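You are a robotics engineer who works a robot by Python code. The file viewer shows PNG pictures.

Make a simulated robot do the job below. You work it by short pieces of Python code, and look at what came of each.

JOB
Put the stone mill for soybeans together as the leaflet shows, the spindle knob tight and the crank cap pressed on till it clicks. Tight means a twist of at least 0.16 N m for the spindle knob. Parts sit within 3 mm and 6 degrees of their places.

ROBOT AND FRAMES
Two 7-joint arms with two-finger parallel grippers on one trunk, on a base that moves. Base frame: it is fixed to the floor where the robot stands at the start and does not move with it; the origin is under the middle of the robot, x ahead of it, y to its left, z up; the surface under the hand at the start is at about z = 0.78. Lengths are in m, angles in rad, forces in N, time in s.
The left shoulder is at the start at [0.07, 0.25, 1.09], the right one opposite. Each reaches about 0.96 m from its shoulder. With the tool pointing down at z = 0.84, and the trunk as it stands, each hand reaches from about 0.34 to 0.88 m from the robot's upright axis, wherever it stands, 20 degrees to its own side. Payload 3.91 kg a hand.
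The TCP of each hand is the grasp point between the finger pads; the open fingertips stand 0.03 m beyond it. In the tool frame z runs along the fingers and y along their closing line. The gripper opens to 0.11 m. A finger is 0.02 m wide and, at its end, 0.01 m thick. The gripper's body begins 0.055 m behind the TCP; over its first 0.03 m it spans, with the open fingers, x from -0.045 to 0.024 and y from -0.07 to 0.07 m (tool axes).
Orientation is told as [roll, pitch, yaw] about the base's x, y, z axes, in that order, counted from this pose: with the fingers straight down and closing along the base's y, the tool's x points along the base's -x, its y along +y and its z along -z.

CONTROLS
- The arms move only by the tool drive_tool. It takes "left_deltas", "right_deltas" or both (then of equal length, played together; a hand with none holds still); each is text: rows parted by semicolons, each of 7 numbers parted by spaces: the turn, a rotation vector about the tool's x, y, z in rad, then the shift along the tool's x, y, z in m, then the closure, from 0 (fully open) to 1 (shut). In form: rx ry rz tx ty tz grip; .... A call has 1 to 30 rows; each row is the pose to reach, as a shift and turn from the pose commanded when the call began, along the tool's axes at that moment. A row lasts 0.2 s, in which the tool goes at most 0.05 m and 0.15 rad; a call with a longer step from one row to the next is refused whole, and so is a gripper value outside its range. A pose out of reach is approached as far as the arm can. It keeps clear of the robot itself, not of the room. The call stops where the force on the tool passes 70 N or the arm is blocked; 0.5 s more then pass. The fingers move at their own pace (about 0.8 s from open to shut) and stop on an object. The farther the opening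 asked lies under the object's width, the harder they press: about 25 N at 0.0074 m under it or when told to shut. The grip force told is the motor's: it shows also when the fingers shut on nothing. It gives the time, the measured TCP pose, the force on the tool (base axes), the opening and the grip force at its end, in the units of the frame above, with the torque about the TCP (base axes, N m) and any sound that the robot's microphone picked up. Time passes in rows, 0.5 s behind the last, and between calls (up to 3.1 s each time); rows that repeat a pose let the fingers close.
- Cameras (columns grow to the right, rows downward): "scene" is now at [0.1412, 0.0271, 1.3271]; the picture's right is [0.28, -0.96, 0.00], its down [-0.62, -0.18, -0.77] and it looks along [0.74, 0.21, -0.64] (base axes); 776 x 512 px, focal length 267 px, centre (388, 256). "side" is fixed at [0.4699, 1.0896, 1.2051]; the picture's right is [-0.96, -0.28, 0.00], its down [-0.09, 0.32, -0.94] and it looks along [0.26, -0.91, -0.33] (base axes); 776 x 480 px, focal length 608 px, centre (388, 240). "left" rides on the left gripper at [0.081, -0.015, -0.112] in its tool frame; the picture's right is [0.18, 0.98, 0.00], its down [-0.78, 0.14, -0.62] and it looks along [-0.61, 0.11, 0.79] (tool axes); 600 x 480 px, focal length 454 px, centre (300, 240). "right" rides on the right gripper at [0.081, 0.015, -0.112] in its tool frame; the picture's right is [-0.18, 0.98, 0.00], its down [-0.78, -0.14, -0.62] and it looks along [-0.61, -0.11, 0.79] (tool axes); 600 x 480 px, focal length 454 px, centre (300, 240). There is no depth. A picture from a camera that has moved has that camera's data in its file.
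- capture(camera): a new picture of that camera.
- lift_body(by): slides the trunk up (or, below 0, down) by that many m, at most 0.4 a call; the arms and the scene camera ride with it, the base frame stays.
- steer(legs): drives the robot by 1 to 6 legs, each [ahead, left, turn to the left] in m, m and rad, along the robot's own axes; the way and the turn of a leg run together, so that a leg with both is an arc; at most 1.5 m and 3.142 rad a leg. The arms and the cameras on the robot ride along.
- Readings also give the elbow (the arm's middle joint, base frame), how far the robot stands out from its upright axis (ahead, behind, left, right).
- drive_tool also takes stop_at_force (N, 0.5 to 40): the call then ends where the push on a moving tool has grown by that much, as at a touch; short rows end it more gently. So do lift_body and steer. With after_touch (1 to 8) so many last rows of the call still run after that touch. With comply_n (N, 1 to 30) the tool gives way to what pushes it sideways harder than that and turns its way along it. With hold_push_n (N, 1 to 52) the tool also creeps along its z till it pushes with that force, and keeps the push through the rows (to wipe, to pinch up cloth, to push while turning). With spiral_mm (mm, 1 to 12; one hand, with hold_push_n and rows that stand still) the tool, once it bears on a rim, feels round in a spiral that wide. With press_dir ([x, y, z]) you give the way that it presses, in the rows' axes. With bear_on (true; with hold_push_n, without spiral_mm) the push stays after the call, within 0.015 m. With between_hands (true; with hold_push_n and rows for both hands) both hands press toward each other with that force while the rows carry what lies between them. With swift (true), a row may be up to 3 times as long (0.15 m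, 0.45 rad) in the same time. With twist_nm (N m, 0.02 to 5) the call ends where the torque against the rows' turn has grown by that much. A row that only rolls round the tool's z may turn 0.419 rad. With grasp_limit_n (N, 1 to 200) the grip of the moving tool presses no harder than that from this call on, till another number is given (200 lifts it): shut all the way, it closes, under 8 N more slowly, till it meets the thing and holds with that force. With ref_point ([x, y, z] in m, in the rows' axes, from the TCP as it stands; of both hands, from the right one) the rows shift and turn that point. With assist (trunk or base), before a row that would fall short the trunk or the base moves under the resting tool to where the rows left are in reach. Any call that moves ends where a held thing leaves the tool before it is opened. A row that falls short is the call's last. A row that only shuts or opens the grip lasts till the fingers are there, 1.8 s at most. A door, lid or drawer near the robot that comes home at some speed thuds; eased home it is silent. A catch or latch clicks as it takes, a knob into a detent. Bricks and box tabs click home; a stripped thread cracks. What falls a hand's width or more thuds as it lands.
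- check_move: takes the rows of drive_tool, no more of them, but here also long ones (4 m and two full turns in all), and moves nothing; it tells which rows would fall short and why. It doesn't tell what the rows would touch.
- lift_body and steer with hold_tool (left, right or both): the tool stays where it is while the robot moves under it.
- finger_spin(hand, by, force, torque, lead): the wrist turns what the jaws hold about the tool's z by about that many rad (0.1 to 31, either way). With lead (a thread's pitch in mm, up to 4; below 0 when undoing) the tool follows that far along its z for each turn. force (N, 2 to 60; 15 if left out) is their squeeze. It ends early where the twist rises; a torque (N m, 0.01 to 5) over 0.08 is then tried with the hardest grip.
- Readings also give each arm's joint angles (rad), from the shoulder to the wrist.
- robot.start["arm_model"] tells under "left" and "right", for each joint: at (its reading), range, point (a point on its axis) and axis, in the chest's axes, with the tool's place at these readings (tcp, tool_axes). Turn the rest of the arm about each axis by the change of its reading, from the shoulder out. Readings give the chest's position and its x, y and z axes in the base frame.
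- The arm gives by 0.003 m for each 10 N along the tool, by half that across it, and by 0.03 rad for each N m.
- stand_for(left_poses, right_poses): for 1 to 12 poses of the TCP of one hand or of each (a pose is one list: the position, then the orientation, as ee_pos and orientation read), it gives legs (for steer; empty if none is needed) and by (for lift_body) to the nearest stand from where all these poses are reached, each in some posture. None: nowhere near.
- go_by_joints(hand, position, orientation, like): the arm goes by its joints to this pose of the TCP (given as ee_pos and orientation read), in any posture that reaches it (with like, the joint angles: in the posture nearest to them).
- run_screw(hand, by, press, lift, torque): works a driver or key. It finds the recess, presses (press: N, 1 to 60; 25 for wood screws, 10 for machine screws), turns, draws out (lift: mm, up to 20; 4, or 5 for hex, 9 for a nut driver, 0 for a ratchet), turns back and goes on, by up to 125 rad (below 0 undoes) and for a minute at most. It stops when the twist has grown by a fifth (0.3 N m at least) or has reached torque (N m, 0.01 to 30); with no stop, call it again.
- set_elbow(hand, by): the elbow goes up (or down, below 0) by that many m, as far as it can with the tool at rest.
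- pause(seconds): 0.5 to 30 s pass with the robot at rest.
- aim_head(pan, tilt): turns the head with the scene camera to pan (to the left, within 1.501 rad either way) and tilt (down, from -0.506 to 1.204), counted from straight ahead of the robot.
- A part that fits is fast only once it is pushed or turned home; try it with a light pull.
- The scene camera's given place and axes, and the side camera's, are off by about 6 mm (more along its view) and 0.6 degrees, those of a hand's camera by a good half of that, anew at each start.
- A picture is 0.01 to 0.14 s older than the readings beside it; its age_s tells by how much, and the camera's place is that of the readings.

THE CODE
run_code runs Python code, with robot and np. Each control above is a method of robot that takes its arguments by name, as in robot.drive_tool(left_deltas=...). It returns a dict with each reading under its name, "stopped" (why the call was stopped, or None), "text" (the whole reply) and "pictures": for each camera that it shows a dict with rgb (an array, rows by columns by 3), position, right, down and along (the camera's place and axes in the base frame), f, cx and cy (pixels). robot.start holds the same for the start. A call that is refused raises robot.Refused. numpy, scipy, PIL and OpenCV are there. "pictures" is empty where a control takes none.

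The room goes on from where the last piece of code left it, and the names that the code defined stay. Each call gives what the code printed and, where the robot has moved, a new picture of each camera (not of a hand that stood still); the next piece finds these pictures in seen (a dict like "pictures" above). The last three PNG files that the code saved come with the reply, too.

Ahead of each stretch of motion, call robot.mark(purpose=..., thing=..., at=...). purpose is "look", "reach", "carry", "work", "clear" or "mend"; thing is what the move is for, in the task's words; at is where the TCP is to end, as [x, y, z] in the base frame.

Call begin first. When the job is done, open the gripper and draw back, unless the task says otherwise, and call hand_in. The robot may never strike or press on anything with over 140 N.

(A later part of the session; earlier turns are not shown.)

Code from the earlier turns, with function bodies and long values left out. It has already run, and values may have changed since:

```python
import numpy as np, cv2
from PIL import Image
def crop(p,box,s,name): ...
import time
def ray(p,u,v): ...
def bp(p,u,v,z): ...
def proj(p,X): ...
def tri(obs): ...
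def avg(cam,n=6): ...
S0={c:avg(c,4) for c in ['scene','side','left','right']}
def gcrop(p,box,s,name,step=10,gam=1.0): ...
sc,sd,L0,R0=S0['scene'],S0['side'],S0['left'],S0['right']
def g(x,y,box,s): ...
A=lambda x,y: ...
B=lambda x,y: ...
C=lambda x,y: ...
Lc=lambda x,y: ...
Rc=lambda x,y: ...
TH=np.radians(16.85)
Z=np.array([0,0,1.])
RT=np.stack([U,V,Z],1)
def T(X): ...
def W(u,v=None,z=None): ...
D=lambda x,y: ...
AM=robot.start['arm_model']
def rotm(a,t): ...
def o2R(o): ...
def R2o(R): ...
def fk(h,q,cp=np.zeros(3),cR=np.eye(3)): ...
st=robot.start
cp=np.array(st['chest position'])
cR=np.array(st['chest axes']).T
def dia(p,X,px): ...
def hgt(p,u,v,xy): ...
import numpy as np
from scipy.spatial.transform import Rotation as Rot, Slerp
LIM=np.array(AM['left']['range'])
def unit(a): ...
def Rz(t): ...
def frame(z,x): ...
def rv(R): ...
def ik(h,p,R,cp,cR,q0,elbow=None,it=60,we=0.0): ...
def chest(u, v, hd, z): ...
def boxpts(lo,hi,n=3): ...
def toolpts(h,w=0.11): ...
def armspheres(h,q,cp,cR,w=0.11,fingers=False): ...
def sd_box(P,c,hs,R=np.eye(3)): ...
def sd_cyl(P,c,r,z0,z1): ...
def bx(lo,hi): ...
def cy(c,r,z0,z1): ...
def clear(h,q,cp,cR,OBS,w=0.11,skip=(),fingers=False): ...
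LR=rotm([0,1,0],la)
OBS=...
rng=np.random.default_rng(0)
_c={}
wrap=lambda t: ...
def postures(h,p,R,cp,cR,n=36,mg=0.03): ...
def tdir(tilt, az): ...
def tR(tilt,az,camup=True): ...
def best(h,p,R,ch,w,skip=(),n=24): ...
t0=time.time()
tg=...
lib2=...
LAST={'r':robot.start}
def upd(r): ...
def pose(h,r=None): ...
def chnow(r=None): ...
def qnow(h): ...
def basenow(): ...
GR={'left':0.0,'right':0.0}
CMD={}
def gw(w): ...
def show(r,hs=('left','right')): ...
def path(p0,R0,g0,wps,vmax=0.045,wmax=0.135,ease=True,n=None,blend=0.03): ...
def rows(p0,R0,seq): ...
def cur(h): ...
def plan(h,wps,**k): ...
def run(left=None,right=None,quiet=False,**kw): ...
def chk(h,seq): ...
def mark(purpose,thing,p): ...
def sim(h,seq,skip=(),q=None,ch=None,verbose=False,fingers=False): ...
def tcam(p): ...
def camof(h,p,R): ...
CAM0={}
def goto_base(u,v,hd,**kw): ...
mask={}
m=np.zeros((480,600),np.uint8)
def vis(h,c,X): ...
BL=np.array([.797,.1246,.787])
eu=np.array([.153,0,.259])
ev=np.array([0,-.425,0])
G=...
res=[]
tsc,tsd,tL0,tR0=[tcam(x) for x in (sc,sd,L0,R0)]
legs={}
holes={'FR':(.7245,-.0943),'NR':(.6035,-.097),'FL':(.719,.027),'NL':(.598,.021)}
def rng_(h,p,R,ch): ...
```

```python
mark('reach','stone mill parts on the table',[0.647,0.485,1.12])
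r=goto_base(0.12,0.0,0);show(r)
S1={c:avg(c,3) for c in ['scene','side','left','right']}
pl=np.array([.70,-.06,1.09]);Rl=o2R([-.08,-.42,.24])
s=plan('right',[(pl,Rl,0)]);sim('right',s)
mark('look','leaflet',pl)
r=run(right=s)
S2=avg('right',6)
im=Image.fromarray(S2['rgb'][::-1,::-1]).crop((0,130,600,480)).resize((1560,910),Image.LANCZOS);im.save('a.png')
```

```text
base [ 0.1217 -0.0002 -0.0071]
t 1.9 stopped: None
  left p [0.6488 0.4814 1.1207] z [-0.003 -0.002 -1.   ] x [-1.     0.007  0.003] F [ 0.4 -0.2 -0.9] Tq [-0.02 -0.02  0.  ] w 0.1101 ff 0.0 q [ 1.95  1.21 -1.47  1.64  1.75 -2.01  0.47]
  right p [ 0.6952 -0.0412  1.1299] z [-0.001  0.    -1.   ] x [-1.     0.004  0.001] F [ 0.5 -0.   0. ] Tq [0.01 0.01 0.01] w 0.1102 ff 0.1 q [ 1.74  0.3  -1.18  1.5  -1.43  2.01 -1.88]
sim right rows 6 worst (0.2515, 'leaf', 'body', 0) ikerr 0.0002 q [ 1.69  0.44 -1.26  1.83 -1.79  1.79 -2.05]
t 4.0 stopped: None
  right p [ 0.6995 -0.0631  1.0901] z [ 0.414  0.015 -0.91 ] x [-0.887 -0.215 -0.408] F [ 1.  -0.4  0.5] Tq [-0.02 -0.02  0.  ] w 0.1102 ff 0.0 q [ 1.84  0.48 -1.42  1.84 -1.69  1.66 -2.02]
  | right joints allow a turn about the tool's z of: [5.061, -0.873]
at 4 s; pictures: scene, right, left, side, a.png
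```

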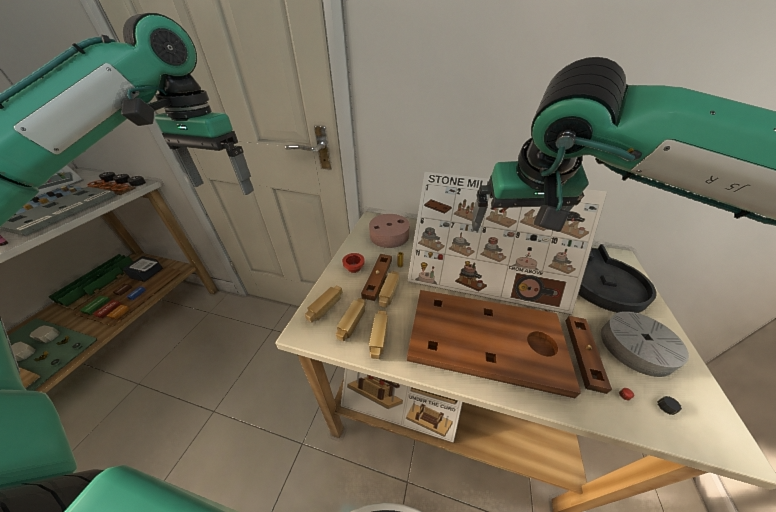

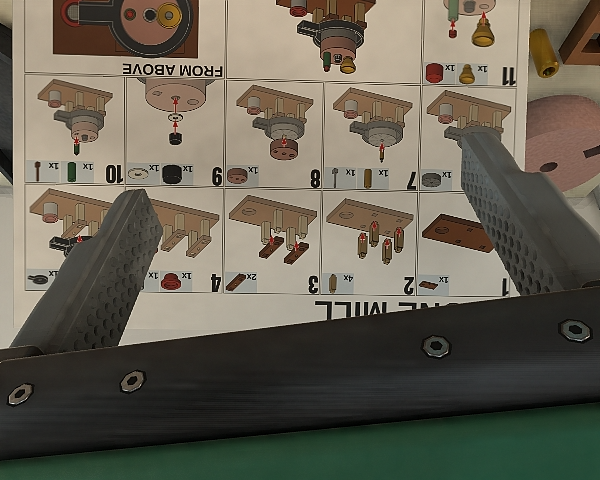

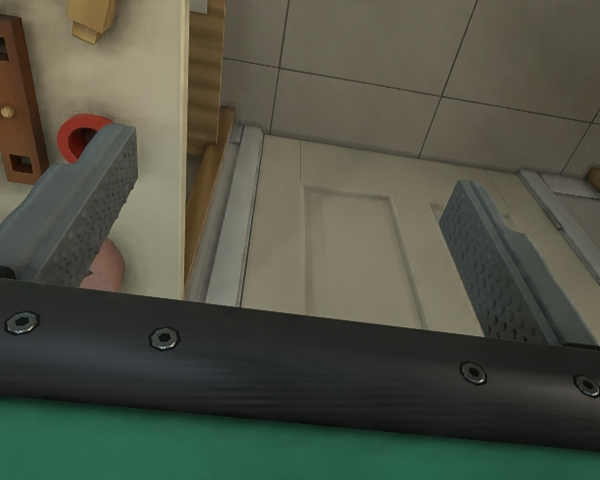

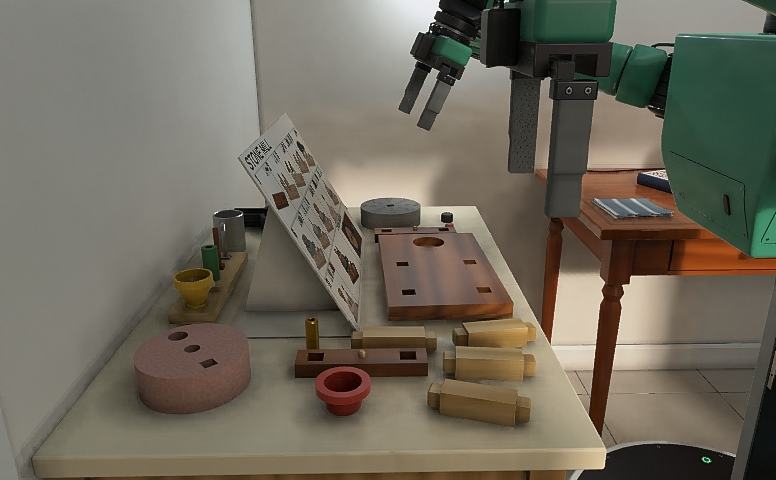

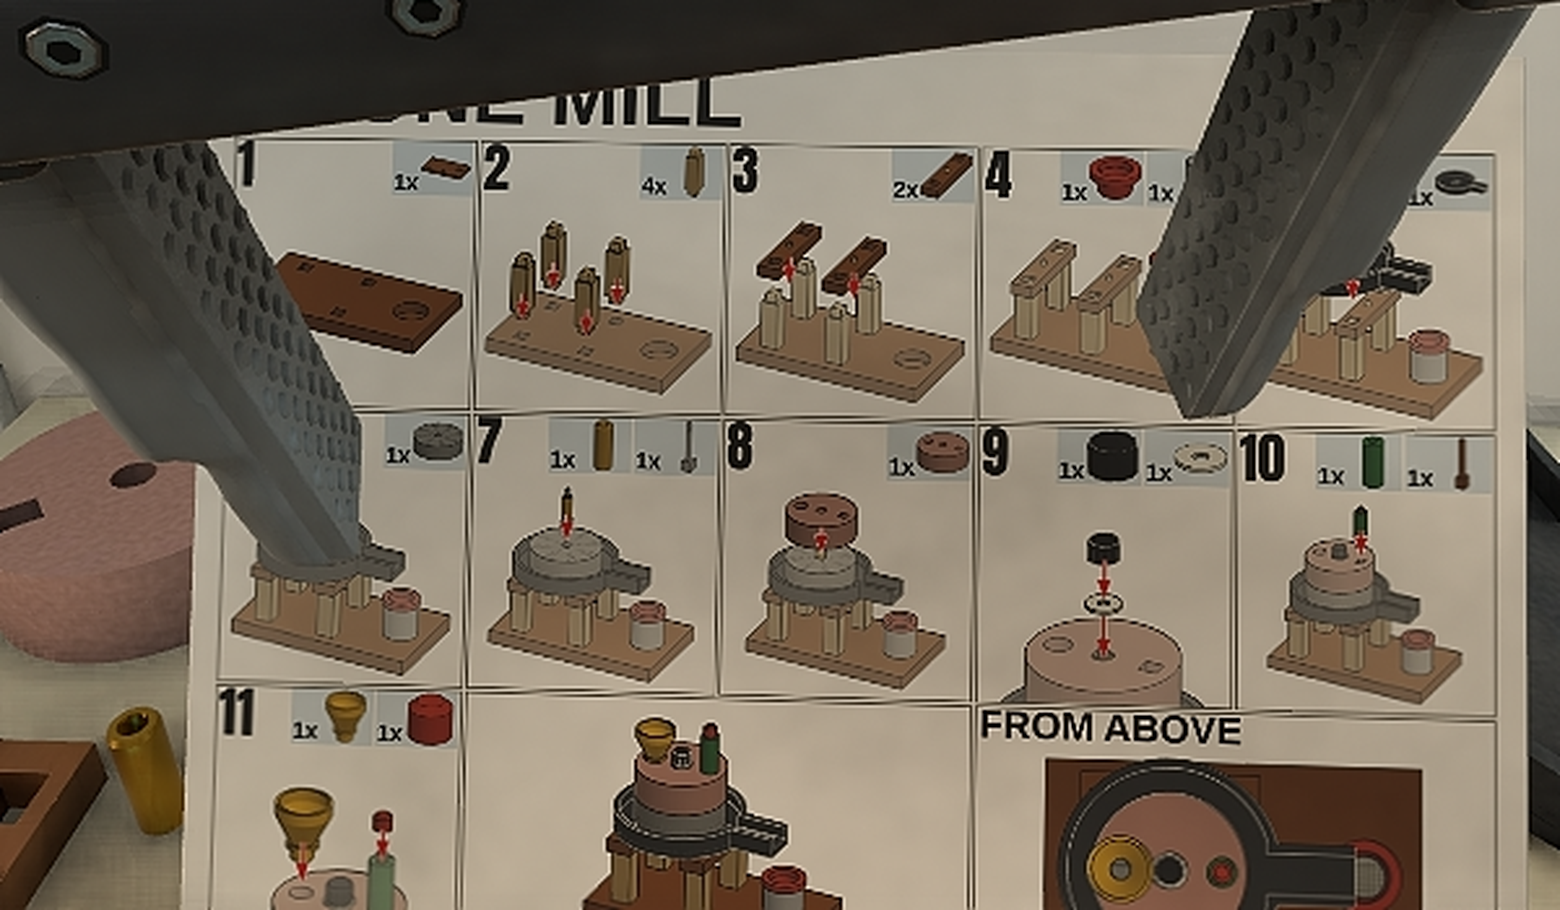

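```python
S2=avg('right',12)
F=S2['rgb'][::-1,::-1]
def cr(a,box,s,name,gam=0.7):
    a=(255*np.clip(a/255.*1.15,0,1)**gam).astype(np.uint8);im=Image.fromarray(a).crop(box);im.resize((int(im.width*s),int(im.height*s)),Image.LANCZOS).save(name)
cr(F,(180,180,460,295),5.5,'a.png');cr(F,(175,285,385,402),7,'b.png');cr(F,(370,285,585,480),6,'c.png')
```

```text
at 4 s; pictures: a.png, b.png, c.png
```

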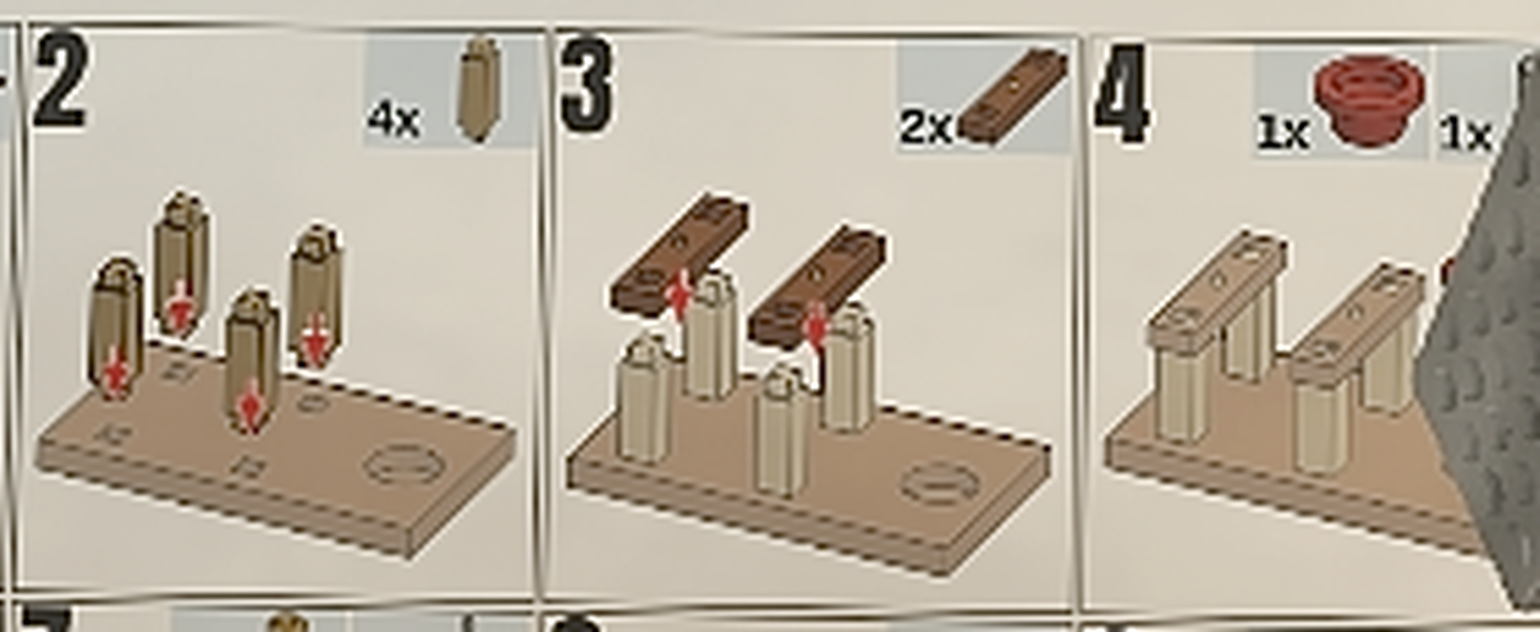

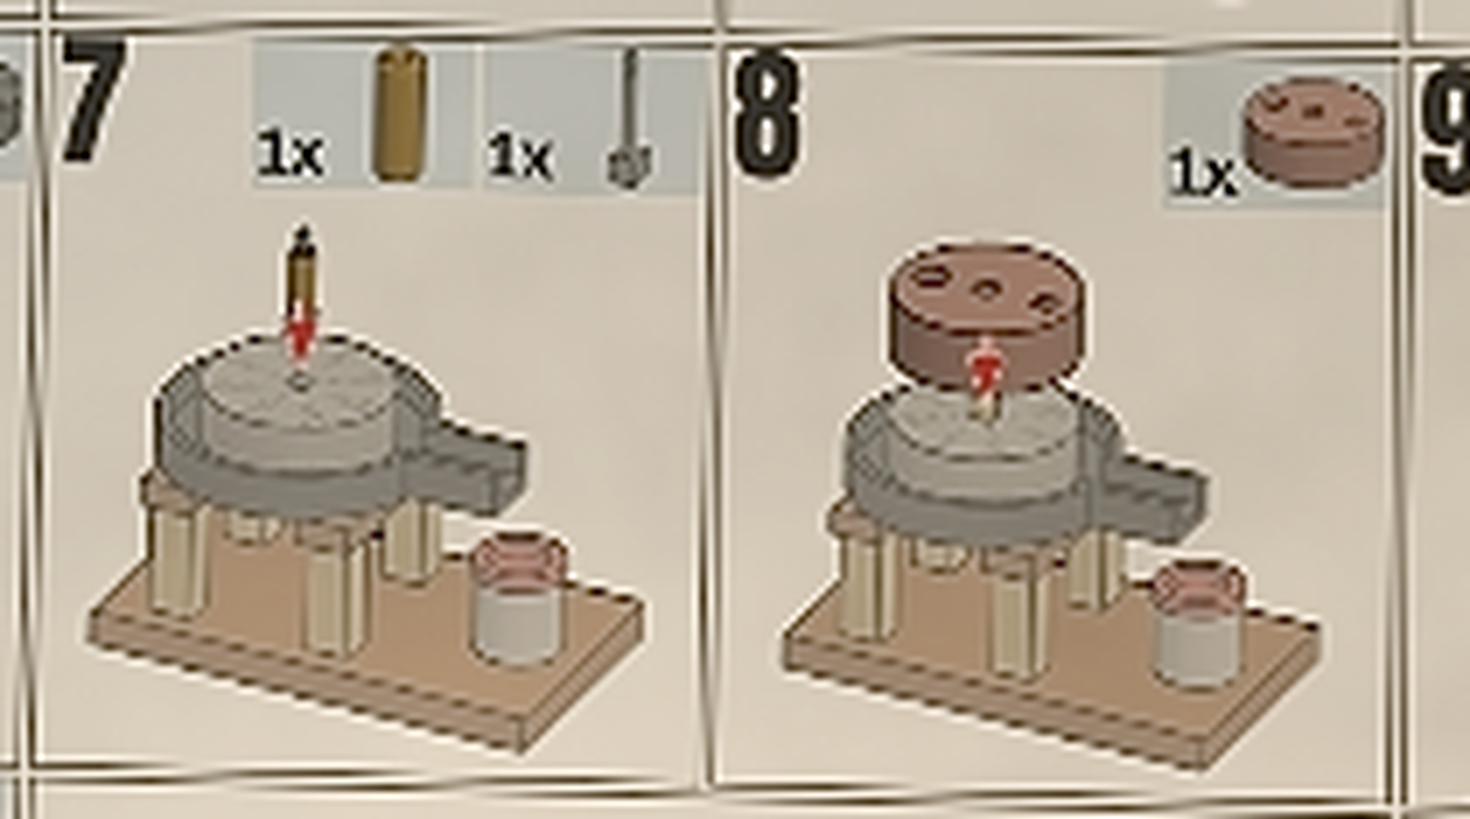

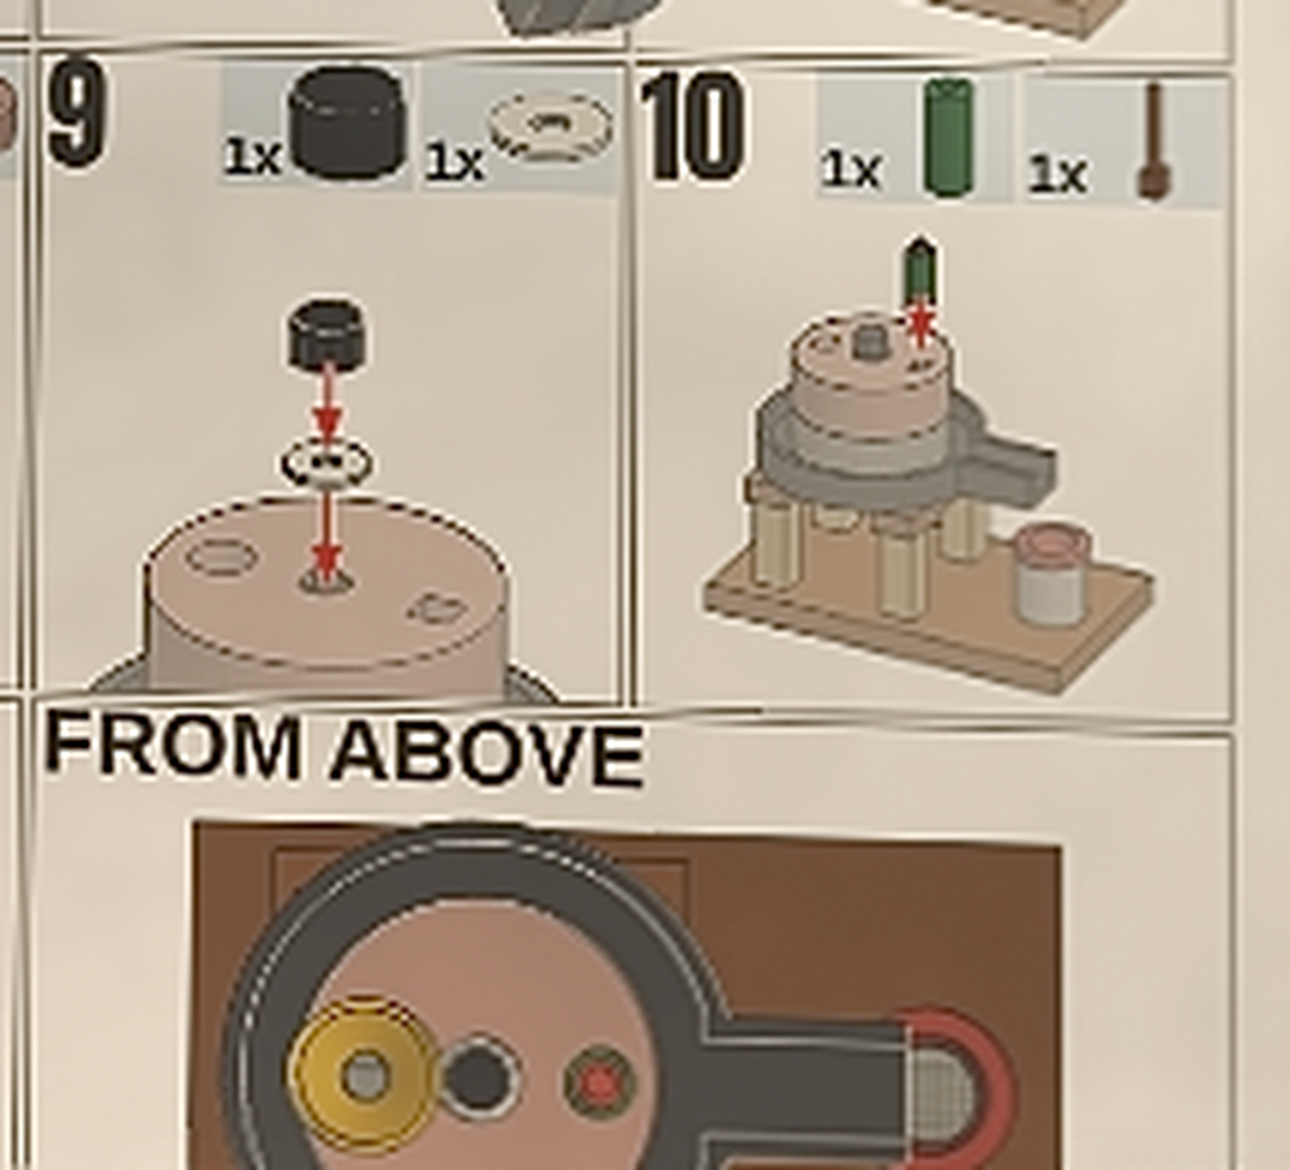

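```python
lib3=r'''
from scipy.ndimage import map_coordinates, gaussian_filter
from PIL import ImageDraw
VIEWS={}
def addview(name,cam,pic,r=None,stand=None):
    r=r or LAST['r'];c=tcam(pic)
    img=np.sqrt(pic['rgb']/255.)
    VIEWS[name]=dict(cam=cam,c=c,rgb=pic['rgb'],img=np.stack([gaussian_filter(img[...,k],0.6) for k in range(3)]),r=r,stand=stand if stand is not None else STAND[0],
       tools={h:pose(h,r)+(r[h+'_grip_width'],) for h in('left','right')},ch=chnow(r))
    return VIEWS[name]
STAND=[0]
def snap(tag,cams,n=4):
    for c in cams: addview(tag+'_'+c,c,avg(c,n))
PAR={};SIG={};PRI={}
def setp(k,v,s):
    PAR[k]=np.atleast_1d(np.array(v,float));PRI[k]=PAR[k].copy();SIG[k]=np.ones(len(PAR[k]))*s
for c,(a,b) in {'scene':(.005,.008),'side':(.006,.008),'left':(.0025,.005),'right':(.0025,.005)}.items(): setp('cam_'+c,np.zeros(6),np.r_[[a]*3,[b]*3])
def camera(v,P=None):
    P=P or PAR;w=VIEWS[v];c=w['c'];R=np.stack([c['right'],c['down'],c['along']],1);u_,s_,vt=np.linalg.svd(R);R=u_@vt
    d=P['cam_'+w['cam']];p=c['position']+R@d[:3];R=R@Rot.from_rotvec(d[3:]).as_matrix()
    k='view_'+v
    if k in P: d=P[k];p=p+R@d[:3];R=R@Rot.from_rotvec(d[3:]).as_matrix()
    k='stand_%d'%w['stand']
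    if k in P and w['cam']!='side':
        d=P[k];o=w['ch'][0]*[1,1,0];p=Rz(d[2])@(p-o)+o+[d[0],d[1],0];R=Rz(d[2])@R
    return dict(position=p,right=R[:,0],down=R[:,1],along=R[:,2],f=c['f'],cx=c['cx']-.5,cy=c['cy']-.5)
# ---- shapes: edges are (A,B,n1,n2) in local axes
def box_edges(lo,hi,skip=()):
    E=[];I=np.eye(3);b=[np.array(lo,float),np.array(hi,float)]
    for a in range(3):
        j,k=(a+1)%3,(a+2)%3
        for s in(0,1):
            for t in(0,1):
                if (j,s) in skip or (k,t) in skip: continue
                A=np.zeros(3);A[j]=b[s][j];A[k]=b[t][k];B=A.copy();A[a]=b[0][a];B[a]=b[1][a]
                E.append((A,B,I[j]*(2*s-1),I[k]*(2*t-1)))
    return E
def poly_edges(Pts,n=(0,0,1),closed=True):
    Pts=np.array(Pts,float);n=np.array(n,float);return [(Pts[i],Pts[(i+1)%len(Pts)],n,n) for i in range(len(Pts)-(0 if closed else 1))]
def sq_edges(c,w,yaw=0):
    return poly_edges([np.array(c)+Rz(yaw)@np.array([a*w/2,b*w/2,0]) for a,b in((-1,-1),(1,-1),(1,1),(-1,1))])
def circ_edges(c,r,n=(0,0,1),side=0,N=32):
    E=[];c=np.array(c,float);n=np.array(n,float)
    for i in range(N):
        t=2*np.pi*(i+.5)/N;e=np.array([np.cos(t),np.sin(t),0]);tt=np.array([-e[1],e[0],0])*r*np.pi/N
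        E.append((c+r*e-tt*.01,c+r*e+tt*.01,n,e*side if side else n))
    return E
def sil_edges(c,r0,r1,z0,z1,eye):
    d=eye[:2]-np.array(c[:2]);D=np.linalg.norm(d);a=np.arctan2(d[1],d[0]);E=[]
    k=(r1-r0)/(z1-z0);re=r0+k*(eye[2]-z0)
    if abs(re)>=D: b=np.pi/2;n=unit(-eye)
    else: b=np.arccos(re/D);n=unit(eye)
    for s in(-1,1):
        e=np.array([np.cos(a+s*b),np.sin(a+s*b),0]);E.append((np.r_[c[:2],z0]+r0*e,np.r_[c[:2],z1]+r1*e,n,n))
    return E
MOD={}
def objpose(o,v,P):
    k=o['pose'];x=P[k]
    if o.get('hand'):
        tp,tRm,_=VIEWS[v]['tools'][o['hand']];R=tRm@o['R0']@Rot.from_rotvec(x[3:6]).as_matrix();return tp+tRm@x[:3],R
    R=Rz(x[3]) if len(x)>=4 else np.eye(3)
    if len(x)==6: R=Rot.from_rotvec([x[4],x[5],0]).as_matrix()@R
    return x[:3],R@o.get('R0',np.eye(3))
def edges(name,v,P,cam):
    o=MOD[name];p,R=objpose(o,v,P);eye=R.T@(cam['position']-p)
    E=o['edges'](P,eye,v) if o.get('hand') else o['edges'](P,eye)
    E=np.array(E);return E[:,0]@R.T+p,E[:,1]@R.T+p,E[:,2]@R.T,E[:,3]@R.T
def hit_box(o,X,p,R,lo,hi):
    a=(o-p)@R;d=(X-p)@R-a;d=np.where(np.abs(d)<1e-9,1e-9,d);t0=(np.array(lo)-a)/d;t1=(np.array(hi)-a)/d
    tn=np.minimum(t0,t1).max(1);tf=np.maximum(t0,t1).min(1);return (tn<tf)&(tn<1)&(tf>0)
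def hit_cyl(o,X,p,R,r,z0,z1):
    a=(o-p)@R;d=(X-p)@R-a;A=(d[:,:2]**2).sum(1)+1e-12;B=d[:,:2]@a[:2];Cc=a[:2]@a[:2]-r*r;D=B*B-A*Cc;s=np.sqrt(np.maximum(D,0))
    dz=np.where(np.abs(d[:,2])<1e-9,1e-9,d[:,2]);u0=(z0-a[2])/dz;u1=(z1-a[2])/dz
    tn=np.maximum((-B-s)/A,np.minimum(u0,u1));tf=np.minimum((-B+s)/A,np.maximum(u0,u1));return (D>0)&(tn<tf)&(tn<1)&(tf>0)
def occluded(v,name,X,cam,present):
    o=cam['position'];w=VIEWS[v];occ=np.zeros(len(X),bool)
    for k in present:
        m=MOD[k];p,R=objpose(m,v,PAR);e=-0.0007 if k==name else 0.0
        for s in m['solids'](PAR):
            Y=X+(o-X)/np.linalg.norm(o-X,axis=1)[:,None]*0.003
            if s[0]=='b': occ|=hit_box(o,Y,p,R,np.array(s[1])-e,np.array(s[2])+e)
            else: occ|=hit_cyl(o,Y,p,R,s[1]+e,s[2]-e,s[3]+e)
    occ|=hit_box(o,X,np.array([.874,-.088,.917]),LR,[-.003,-.218,-.152],[.003,.218,.156])
    if name.startswith('fing'): return occ
    for h,(p,R,wd) in w['tools'].items():
        m=0.002 if w['cam']==h else 0.005
        occ|=hit_box(o,X,p,R,[-.045-m,-.06-m,-.11],[.025+m,.06+m,-.056+m])
        for s in(-1,1):
            y=sorted([s*(wd/2-m),s*(wd/2+.011+m)]);occ|=hit_box(o,X,p,R,[-.011-m,y[0],-.06],[.011+m,y[1],.03+m])
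            y=sorted([s*(wd/2-m),s*(wd/2+.016+m)]);occ|=hit_box(o,X,p,R,[-.012-m,y[0],-.06],[.012+m,y[1],.005+m])
        if w['cam']!=h:
            P_,r_,n_=armspheres(h,w['r'][h+'_joint angles'],*w['ch'])
            for c,rr,nn in zip(P_,r_,n_):
                if nn=='body': continue
                d=X-o;t=np.clip(d@(c-o)/(d*d).sum(1),0,1);occ|=np.linalg.norm(o+d*t[:,None]-c,axis=1)<max(rr,.008)+.004
    return occ
def samples(v,name,present,sp=3.0):
    cam=camera(v);A,B,n1,n2=edges(name,v,PAR,cam);I=[];Tt=[];H,Wd=VIEWS[v]['rgb'].shape[:2]
    for i in range(len(A)):
        e=cam['position']-(A[i]+B[i])/2;e/=np.linalg.norm(e)
        if max(e@n1[i],e@n2[i])<0.05 or min((A[i]-cam['position'])@cam['along'],(B[i]-cam['position'])@cam['along'])<0.02: continue
        L=np.linalg.norm(proj(cam,A[i])-proj(cam,B[i]));n=int(np.clip(L/sp,1,30))
        ts=[.5] if n==1 else np.linspace(max(.08,min(.3,2/L)),min(.92,max(.7,1-2/L)),n)
        I+=[i]*len(ts);Tt+=list(ts)
    I=np.array(I,int);Tt=np.array(Tt)
    if len(I)==0: return I,Tt,np.zeros((0,2)),np.zeros((0,2))
    X=A[I]+(B[I]-A[I])*Tt[:,None];uv=proj(cam,X);d=proj(cam,X+(B[I]-A[I])*1e-3)-uv;d/=np.linalg.norm(d,axis=1)[:,None]+1e-15
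    ok=(uv[:,0]>4)&(uv[:,0]<Wd-5)&(uv[:,1]>4)&(uv[:,1]<H-5)&~occluded(v,name,X,cam,present)
    return I[ok],Tt[ok],uv[ok],np.stack([-d[ok,1],d[ok,0]],1)
def search(v,uv,n,rad,thr=0.012):
    img=VIEWS[v]['img'];s=np.arange(-rad-1,rad+1.01,0.25);pr=0
    for k in(-1,0,1):
        Q=uv[:,None,:]+n[:,None,:]*s[None,:,None]+k*np.stack([n[:,1],-n[:,0]],1)[:,None,:]
        pr=pr+np.stack([map_coordinates(img[c],[Q[...,1],Q[...,0]],order=1,mode='nearest') for c in range(3)])/3
    df=pr[:,:,4:]-pr[:,:,:-4];lum=df.mean(0);G=np.sqrt(lum**2+3*((df-lum)**2).mean(0));ss=s[2:-2]
    pk=np.zeros_like(G,bool);pk[:,1:-1]=(G[:,1:-1]>=G[:,2:])&(G[:,1:-1]>=G[:,:-2])
    sc_=np.where(pk,np.sqrt(G)*np.exp(-.5*(ss/(rad*.9))**2),0);j=np.clip(sc_.argmax(1),2,len(ss)-3);i=np.arange(len(uv))
    g0,g1,g2=G[i,j-2],G[i,j],G[i,j+2];off=ss[j]+0.5*np.clip(.5*(g0-g2)/(g0-2*g1+g2-1e-9),-1,1)
    return uv+n*off[:,None],np.where(sc_.max(1)>0,np.clip((g1-thr)/0.04,0,1),0)
def fit(obs,free,rads=(5,3,2,1.5),present=None,verbose=True,extra=None):
    """obs: {view:[objects]}"""
    for rad in rads:
        M=[]
        for v,names in obs.items():
            for nm in names:
                I,Tt,uv,n=samples(v,nm,present if present is not None else names)
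                if len(I)<2: continue
                q,w=search(v,uv,n,rad);k=w>0
                if k.sum()>=2: M.append((v,nm,I[k],Tt[k],q[k],n[k],np.sqrt(w[k])))
        def res(P,only=None):
            cams={};out=[]
            for m in M:
                v,nm,I,Tt,q,n,w=m
                if only is not None and not only(v,nm): out.append(None);continue
                if v not in cams: cams[v]=camera(v,P)
                A,B,_,_=edges(nm,v,P,cams[v]);X=A[I]+(B[I]-A[I])*Tt[:,None]
                out.append(((proj(cams[v],X)-q)*n).sum(1)*w)
            return out
        x0=np.concatenate([PRI[k] for k in free]);sg=np.concatenate([SIG[k] for k in free])
        for it in range(3):
            r0=res(PAR);R0_=np.concatenate(r0);J=[]
            for k in free:
                def dep(v,nm):
                    if k.startswith('cam_'): return VIEWS[v]['cam']==k[4:]
                    if k.startswith('view_'): return v==k[5:]
                    if k.startswith('stand_'): return VIEWS[v]['stand']==int(k[6:])
                    return k==MOD[nm]['pose'] or k in MOD[nm].get('dims',())
                for j in range(len(PAR[k])):
                    P=dict(PAR);P[k]=PAR[k].copy();P[k][j]+=1e-5;r1=res(P,dep)
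                    J.append(np.concatenate([np.zeros(len(a)) if b is None else (b-a)/1e-5 for a,b in zip(r0,r1)]))
            J=np.array(J).T;c=max(0.5,rad/3);wt=1/(1+(R0_/c)**2)/1.0**2
            x=np.concatenate([PAR[k] for k in free]);H=J.T@(J*wt[:,None])+np.diag(1/sg**2)
            dx=-np.linalg.solve(H,J.T@(wt*R0_)+(x-x0)/sg**2);i=0
            for k in free: n_=len(PAR[k]);PAR[k]=PAR[k]+dx[i:i+n_];i+=n_
    if verbose:
        sd_=np.sqrt(np.diag(np.linalg.inv(H)));i=0
        for k in free:
            n_=len(PAR[k])
            if verbose==2 or not k.startswith('view_'): print(k,PAR[k],'+-',(sd_[i:i+n_]*1000).round(1))
            i+=n_
        st_={}
        for m,r_ in zip(M,res(PAR)): st_.setdefault(m[0],[]).append(r_)
        print({v:(len(np.concatenate(a)),round(float(np.median(np.abs(np.concatenate(a)))),2)) for v,a in st_.items()})
def overlay(v,names,fn,box=None,s=None,gam=0.75,present=None,pts=None,pad=25):
    a=(255*(VIEWS[v]['rgb']/255.)**gam).astype(np.uint8);H,Wd=a.shape[:2]
    U_=[samples(v,nm,present if present is not None else names,2.0)[2] for nm in names];U_=np.vstack(U_) if U_ else np.zeros((0,2))
    if box is None:
        box=(0,0,Wd,H) if len(U_)==0 else (int(max(0,U_[:,0].min()-pad)),int(max(0,U_[:,1].min()-pad)),int(min(Wd,U_[:,0].max()+pad)),int(min(H,U_[:,1].max()+pad)))
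    s=s or min(8,1300/(box[2]-box[0]),1000/(box[3]-box[1]))
    im=gcrop(a,box,s,fn,10 if s>4 else 20);d=ImageDraw.Draw(im)
    for u,vv in U_:
        x,y=(u-box[0]+.5)*s,(vv-box[1]+.5)*s;d.ellipse([x-1,y-1,x+1,y+1],fill=(0,255,0))
    if pts is not None:
        for u,vv in proj(camera(v),np.array(pts)):
            x,y=(u-box[0]+.5)*s,(vv-box[1]+.5)*s;d.ellipse([x-2,y-2,x+2,y+2],fill=(255,0,255))
    im.save(fn);print(fn,v,'box',box,'scale %.3f'%s)
'''
open('lib3.py','w').write(lib3);exec(lib3)
for c in ['scene','side','left','right']: addview('s0_'+c,c,S0[c],robot.start,0)
STAND[0]=1
r1_=dict(LAST['r'])
for c in ['scene','left']: addview('s1_'+c,c,seen[c] if c=='scene' else S1[c],r1_,1)
snap('s1',['scene','side'])
addview('s2_right','right',S2)
# board: origin on top, at the middle of the four holes; x = depth, y = left
setp('d_board',[.095,.05+.06,.217,.027,.06,.06,.019,.168,.029],.004)
def e_board(P,eye):
    hw,yl,yr,th,a,b,w,cyy,cr_=P['d_board']
    E=box_edges([-hw,-yr,-th],[hw,yl,0])
    for i in(-1,1):
        for j in(-1,1): E+=sq_edges([i*a,j*b,0],w)
    return E+circ_edges([0,-cyy,0],cr_)
setp('board',[.661,-.035,.807,.05],[.01,.01,.005,.03])
MOD['board']=dict(pose='board',dims=['d_board'],edges=e_board,solids=lambda P:[('b',[-.095,-.217,-.027],[.095,.11,0])])
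setp('d_leg',[.014,.0425,.009,.014],.002)
def e_leg(P,eye,v=None):
    a,l,t,tl=P['d_leg'];E=box_edges([-l,-a,-a],[l,a,a])
    for s in(-1,1):
        x=sorted([s*l,s*(l+tl-.003)]);E+=box_edges([x[0],-t,-t],[x[1],t,t],skip=[(0,0),(0,1)])
    return E
s_leg=lambda P:[('b',[-P['d_leg'][1],-P['d_leg'][0],-P['d_leg'][0]],[P['d_leg'][1],P['d_leg'][0],P['d_leg'][0]]),('b',[-.056,-.009,-.009],[.056,.009,.009])]
for k,x in {1:[.650,.311,-.25],2:[.625,.226,-.09],3:[.603,.149,.18],4:[.746,.166,0]}.items():
    setp('leg%d'%k,[x[0],x[1],.794,x[2]],[.01,.01,.004,.1]);MOD['leg%d'%k]=dict(pose='leg%d'%k,dims=['d_leg'],edges=e_leg,solids=s_leg)
setp('d_beam',[.079,.016,.019,.06,.019],.002)
def e_beam(P,eye,v=None):
    l,w,th,a,hw=P['d_beam'];return box_edges([-l,-w,-th],[l,w,0])+sq_edges([a,0,0],hw)+sq_edges([-a,0,0],hw)
s_beam=lambda P:[('b',[-P['d_beam'][0],-P['d_beam'][1],-P['d_beam'][2]],[P['d_beam'][0],P['d_beam'][1],0])]
for k,x in {'beamL':[.7885,.2115,.80,0],'beamR':[.691,-.2997,.801,.027]}.items():
    setp(k,x,[.01,.01,.004,.05]);MOD[k]=dict(pose=k,dims=['d_beam'],edges=e_beam,solids=s_beam)
setp('table',[.523,-.09,.78,0],[.01,.01,.005,.02]);setp('d_table',[.465],.01)
MOD['table']=dict(pose='table',dims=['d_table'],edges=lambda P,eye:poly_edges([[.6,P['d_table'][0],0],[0,P['d_table'][0],0],[0,-P['d_table'][0],0],[.6,-P['d_table'][0],0]],closed=False),solids=lambda P:[])
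ALL=['board','leg1','leg2','leg3','leg4','beamL','beamR']
overlay('s0_left',ALL,'a.png');overlay('s0_right',ALL,'b.png');overlay('s1_scene',ALL,'c.png')
```

```text
a.png s0_left box (0, 0, 343, 251) scale 3.790
b.png s0_right box (209, 0, 600, 259) scale 3.325
c.png s1_scene box (280, 228, 626, 417) scale 3.757
at 4 s; pictures: a.png, b.png, c.png
```

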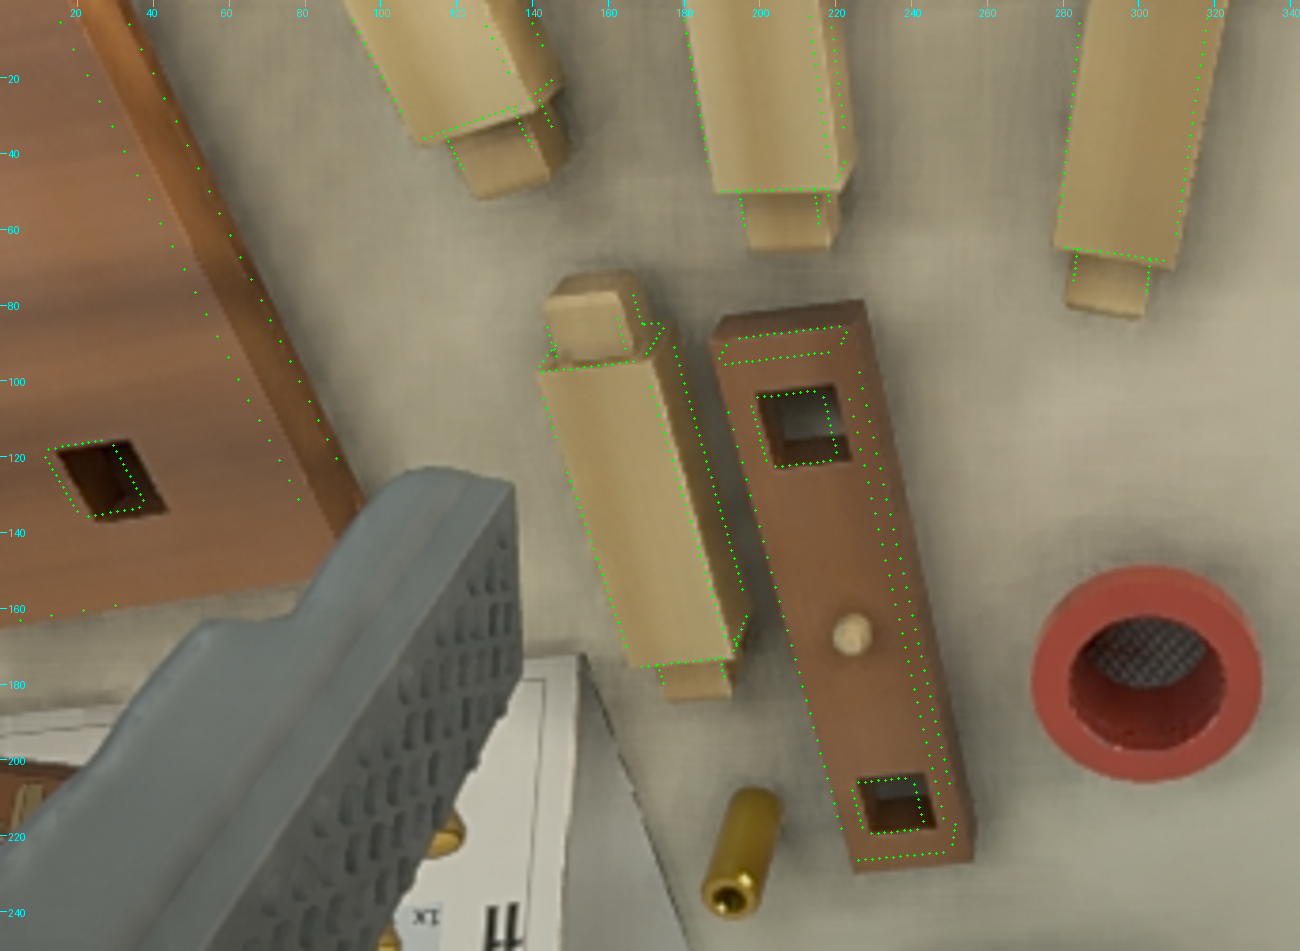

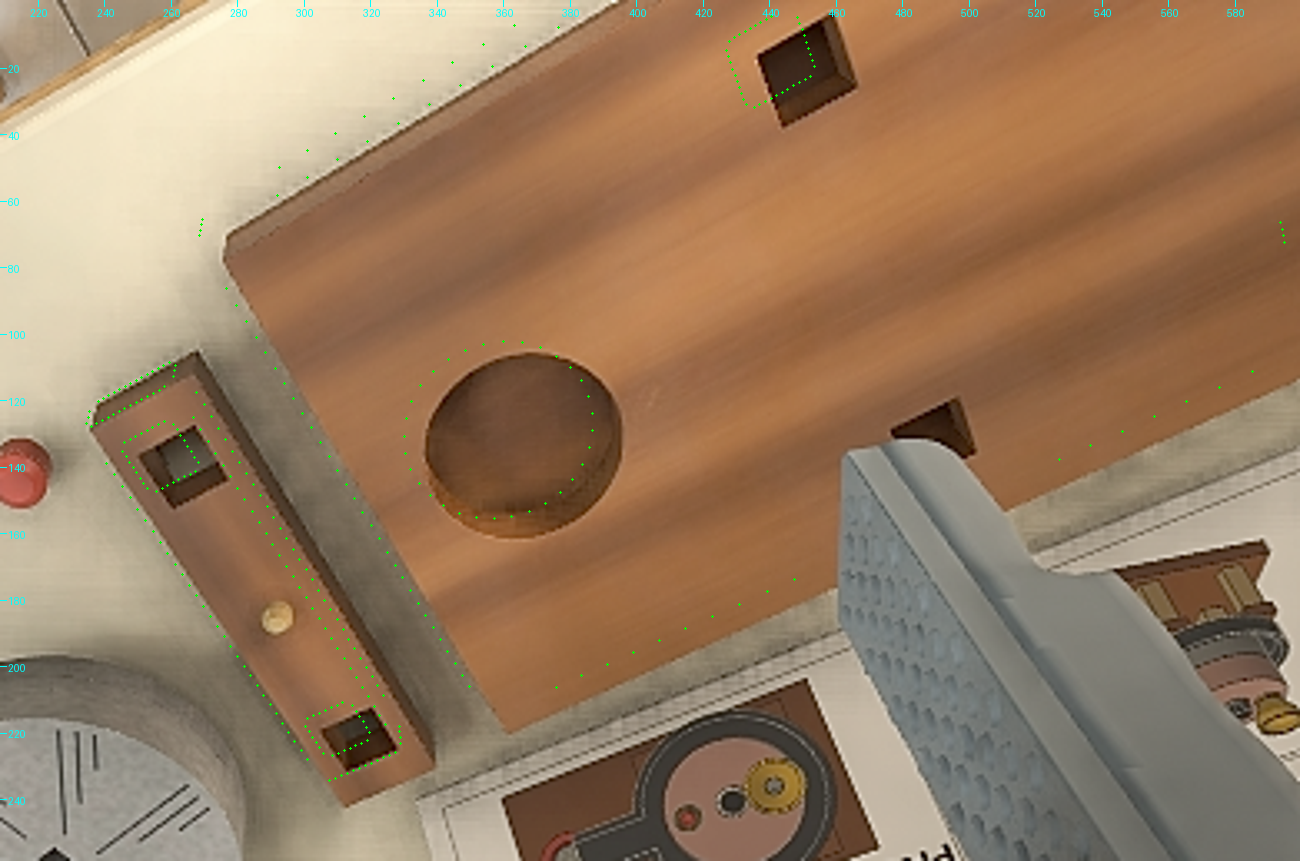

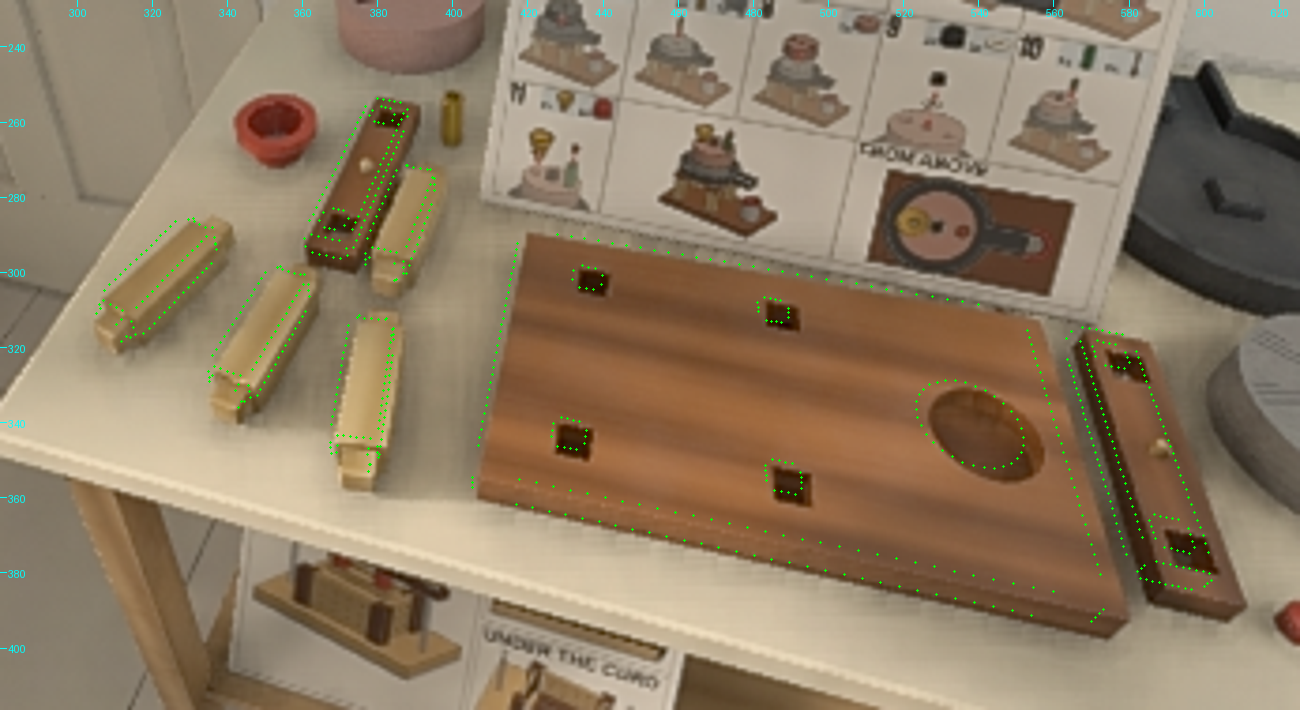

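```python
PAR['d_beam']=np.array([.083,.018,.019,.06,.02]);PRI['d_beam']=PAR['d_beam'].copy()
PAR['d_leg']=np.array([.015,.0425,.0095,.014]);PRI['d_leg']=PAR['d_leg'].copy()
setp('stand_1',[0,0,0],[.003,.003,.005])
OB={v:ALL+['table'] for v in ['s0_scene','s0_side','s0_left','s0_right','s1_scene','s1_left']}
for v in OB:
    if 'side' not in v: setp('view_'+v,np.zeros(6),np.r_[[.0005]*3,[.0015]*3])
FREE=['cam_scene','cam_side','cam_left','cam_right','stand_1','d_board','d_leg','d_beam','table','d_table']+ALL+['view_'+v for v in OB if 'side' not in v]
t0=time.time();fit(OB,FREE,rads=(8,6,4,3,2,1.5));print(time.time()-t0)
overlay('s0_side',ALL,'a.png')
def fingpts(v,h):
    p,R,w=VIEWS[v]['tools'][h];return np.array([p+R@[x,s*w/2,z] for s in(-1,1) for x in(-.01,.01) for z in(.03,0,-.03)])
overlay('s0_right',ALL,'b.png',box=(0,0,600,360),pts=fingpts('s0_right','right'));overlay('s0_left',ALL,'c.png',box=(0,0,600,360),pts=fingpts('s0_left','left'))
```

```text
cam_scene [-0.0033 -0.0072  0.0076 -0.0024 -0.0048 -0.0005] +- [2.1 1.9 2.2 2.2 2.7 2.2]
cam_side [ 0.0022 -0.0006 -0.0036 -0.0042 -0.002   0.0038] +- [2.8 1.6 3.2 1.1 2.6 1.6]
cam_left [-0.0018  0.0001 -0.0008 -0.0029  0.0038  0.0011] +- [1.8 1.8 1.5 2.9 2.6 2.6]
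cam_right [-0.0021 -0.0021  0.0004  0.0044 -0.005   0.0012] +- [1.9 1.9 1.5 3.  3.2 2.8]
stand_1 [-0.0001  0.0011  0.0002] +- [1.  1.3 1.7]
d_board [0.095  0.1101 0.2205 0.0241 0.0601 0.0601 0.0206 0.1704 0.0303] +- [0.3 0.5 0.8 0.3 0.3 0.4 0.3 0.7 0.2]
d_leg [0.0151 0.0425 0.01   0.014 ] +- [0.1 0.2 0.1 2. ]
d_beam [0.085  0.019  0.0194 0.0601 0.0208] +- [0.3 0.1 0.3 0.3 0.2]
table [ 0.5251 -0.0826  0.7777  0.0033] +- [1.7 2.  1.3 2.7]
d_table [0.4614] +- [1.6]
board [ 0.6633 -0.0301  0.8076  0.0469] +- [1.7 1.8 1.3 2.9]
leg1 [ 0.6522  0.3126  0.7949 -0.2976] +- [1.7 1.7 1.3 5.7]
leg2 [ 0.6264  0.2279  0.7949 -0.1016] +- [1.7 1.6 1.3 6.9]
leg3 [0.6053 0.1518 0.795  0.1571] +- [1.7 1.6 1.3 7. ]
leg4 [ 0.7468  0.1673  0.7949 -0.016 ] +- [1.8 1.7 1.3 5.5]
beamL [0.7898 0.2143 0.7997 0.0035] +- [1.9 1.8 1.3 3.3]
beamR [ 0.6917 -0.2972  0.7998  0.026 ] +- [2.1 2.3 1.3 3.5]
{'s0_scene': (573, 0.15), 's0_side': (845, 0.17), 's0_left': (545, 0.12), 's0_right': (318, 0.08), 's1_scene': (664, 0.12), 's1_left': (148, 0.1)}
25.962042331695557
a.png s0_side box (269, 201, 556, 450) scale 4.016
b.png s0_right box (0, 0, 600, 360) scale 2.167
c.png s0_left box (0, 0, 600, 360) scale 2.167
at 4 s; pictures: a.png, b.png, c.png
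```

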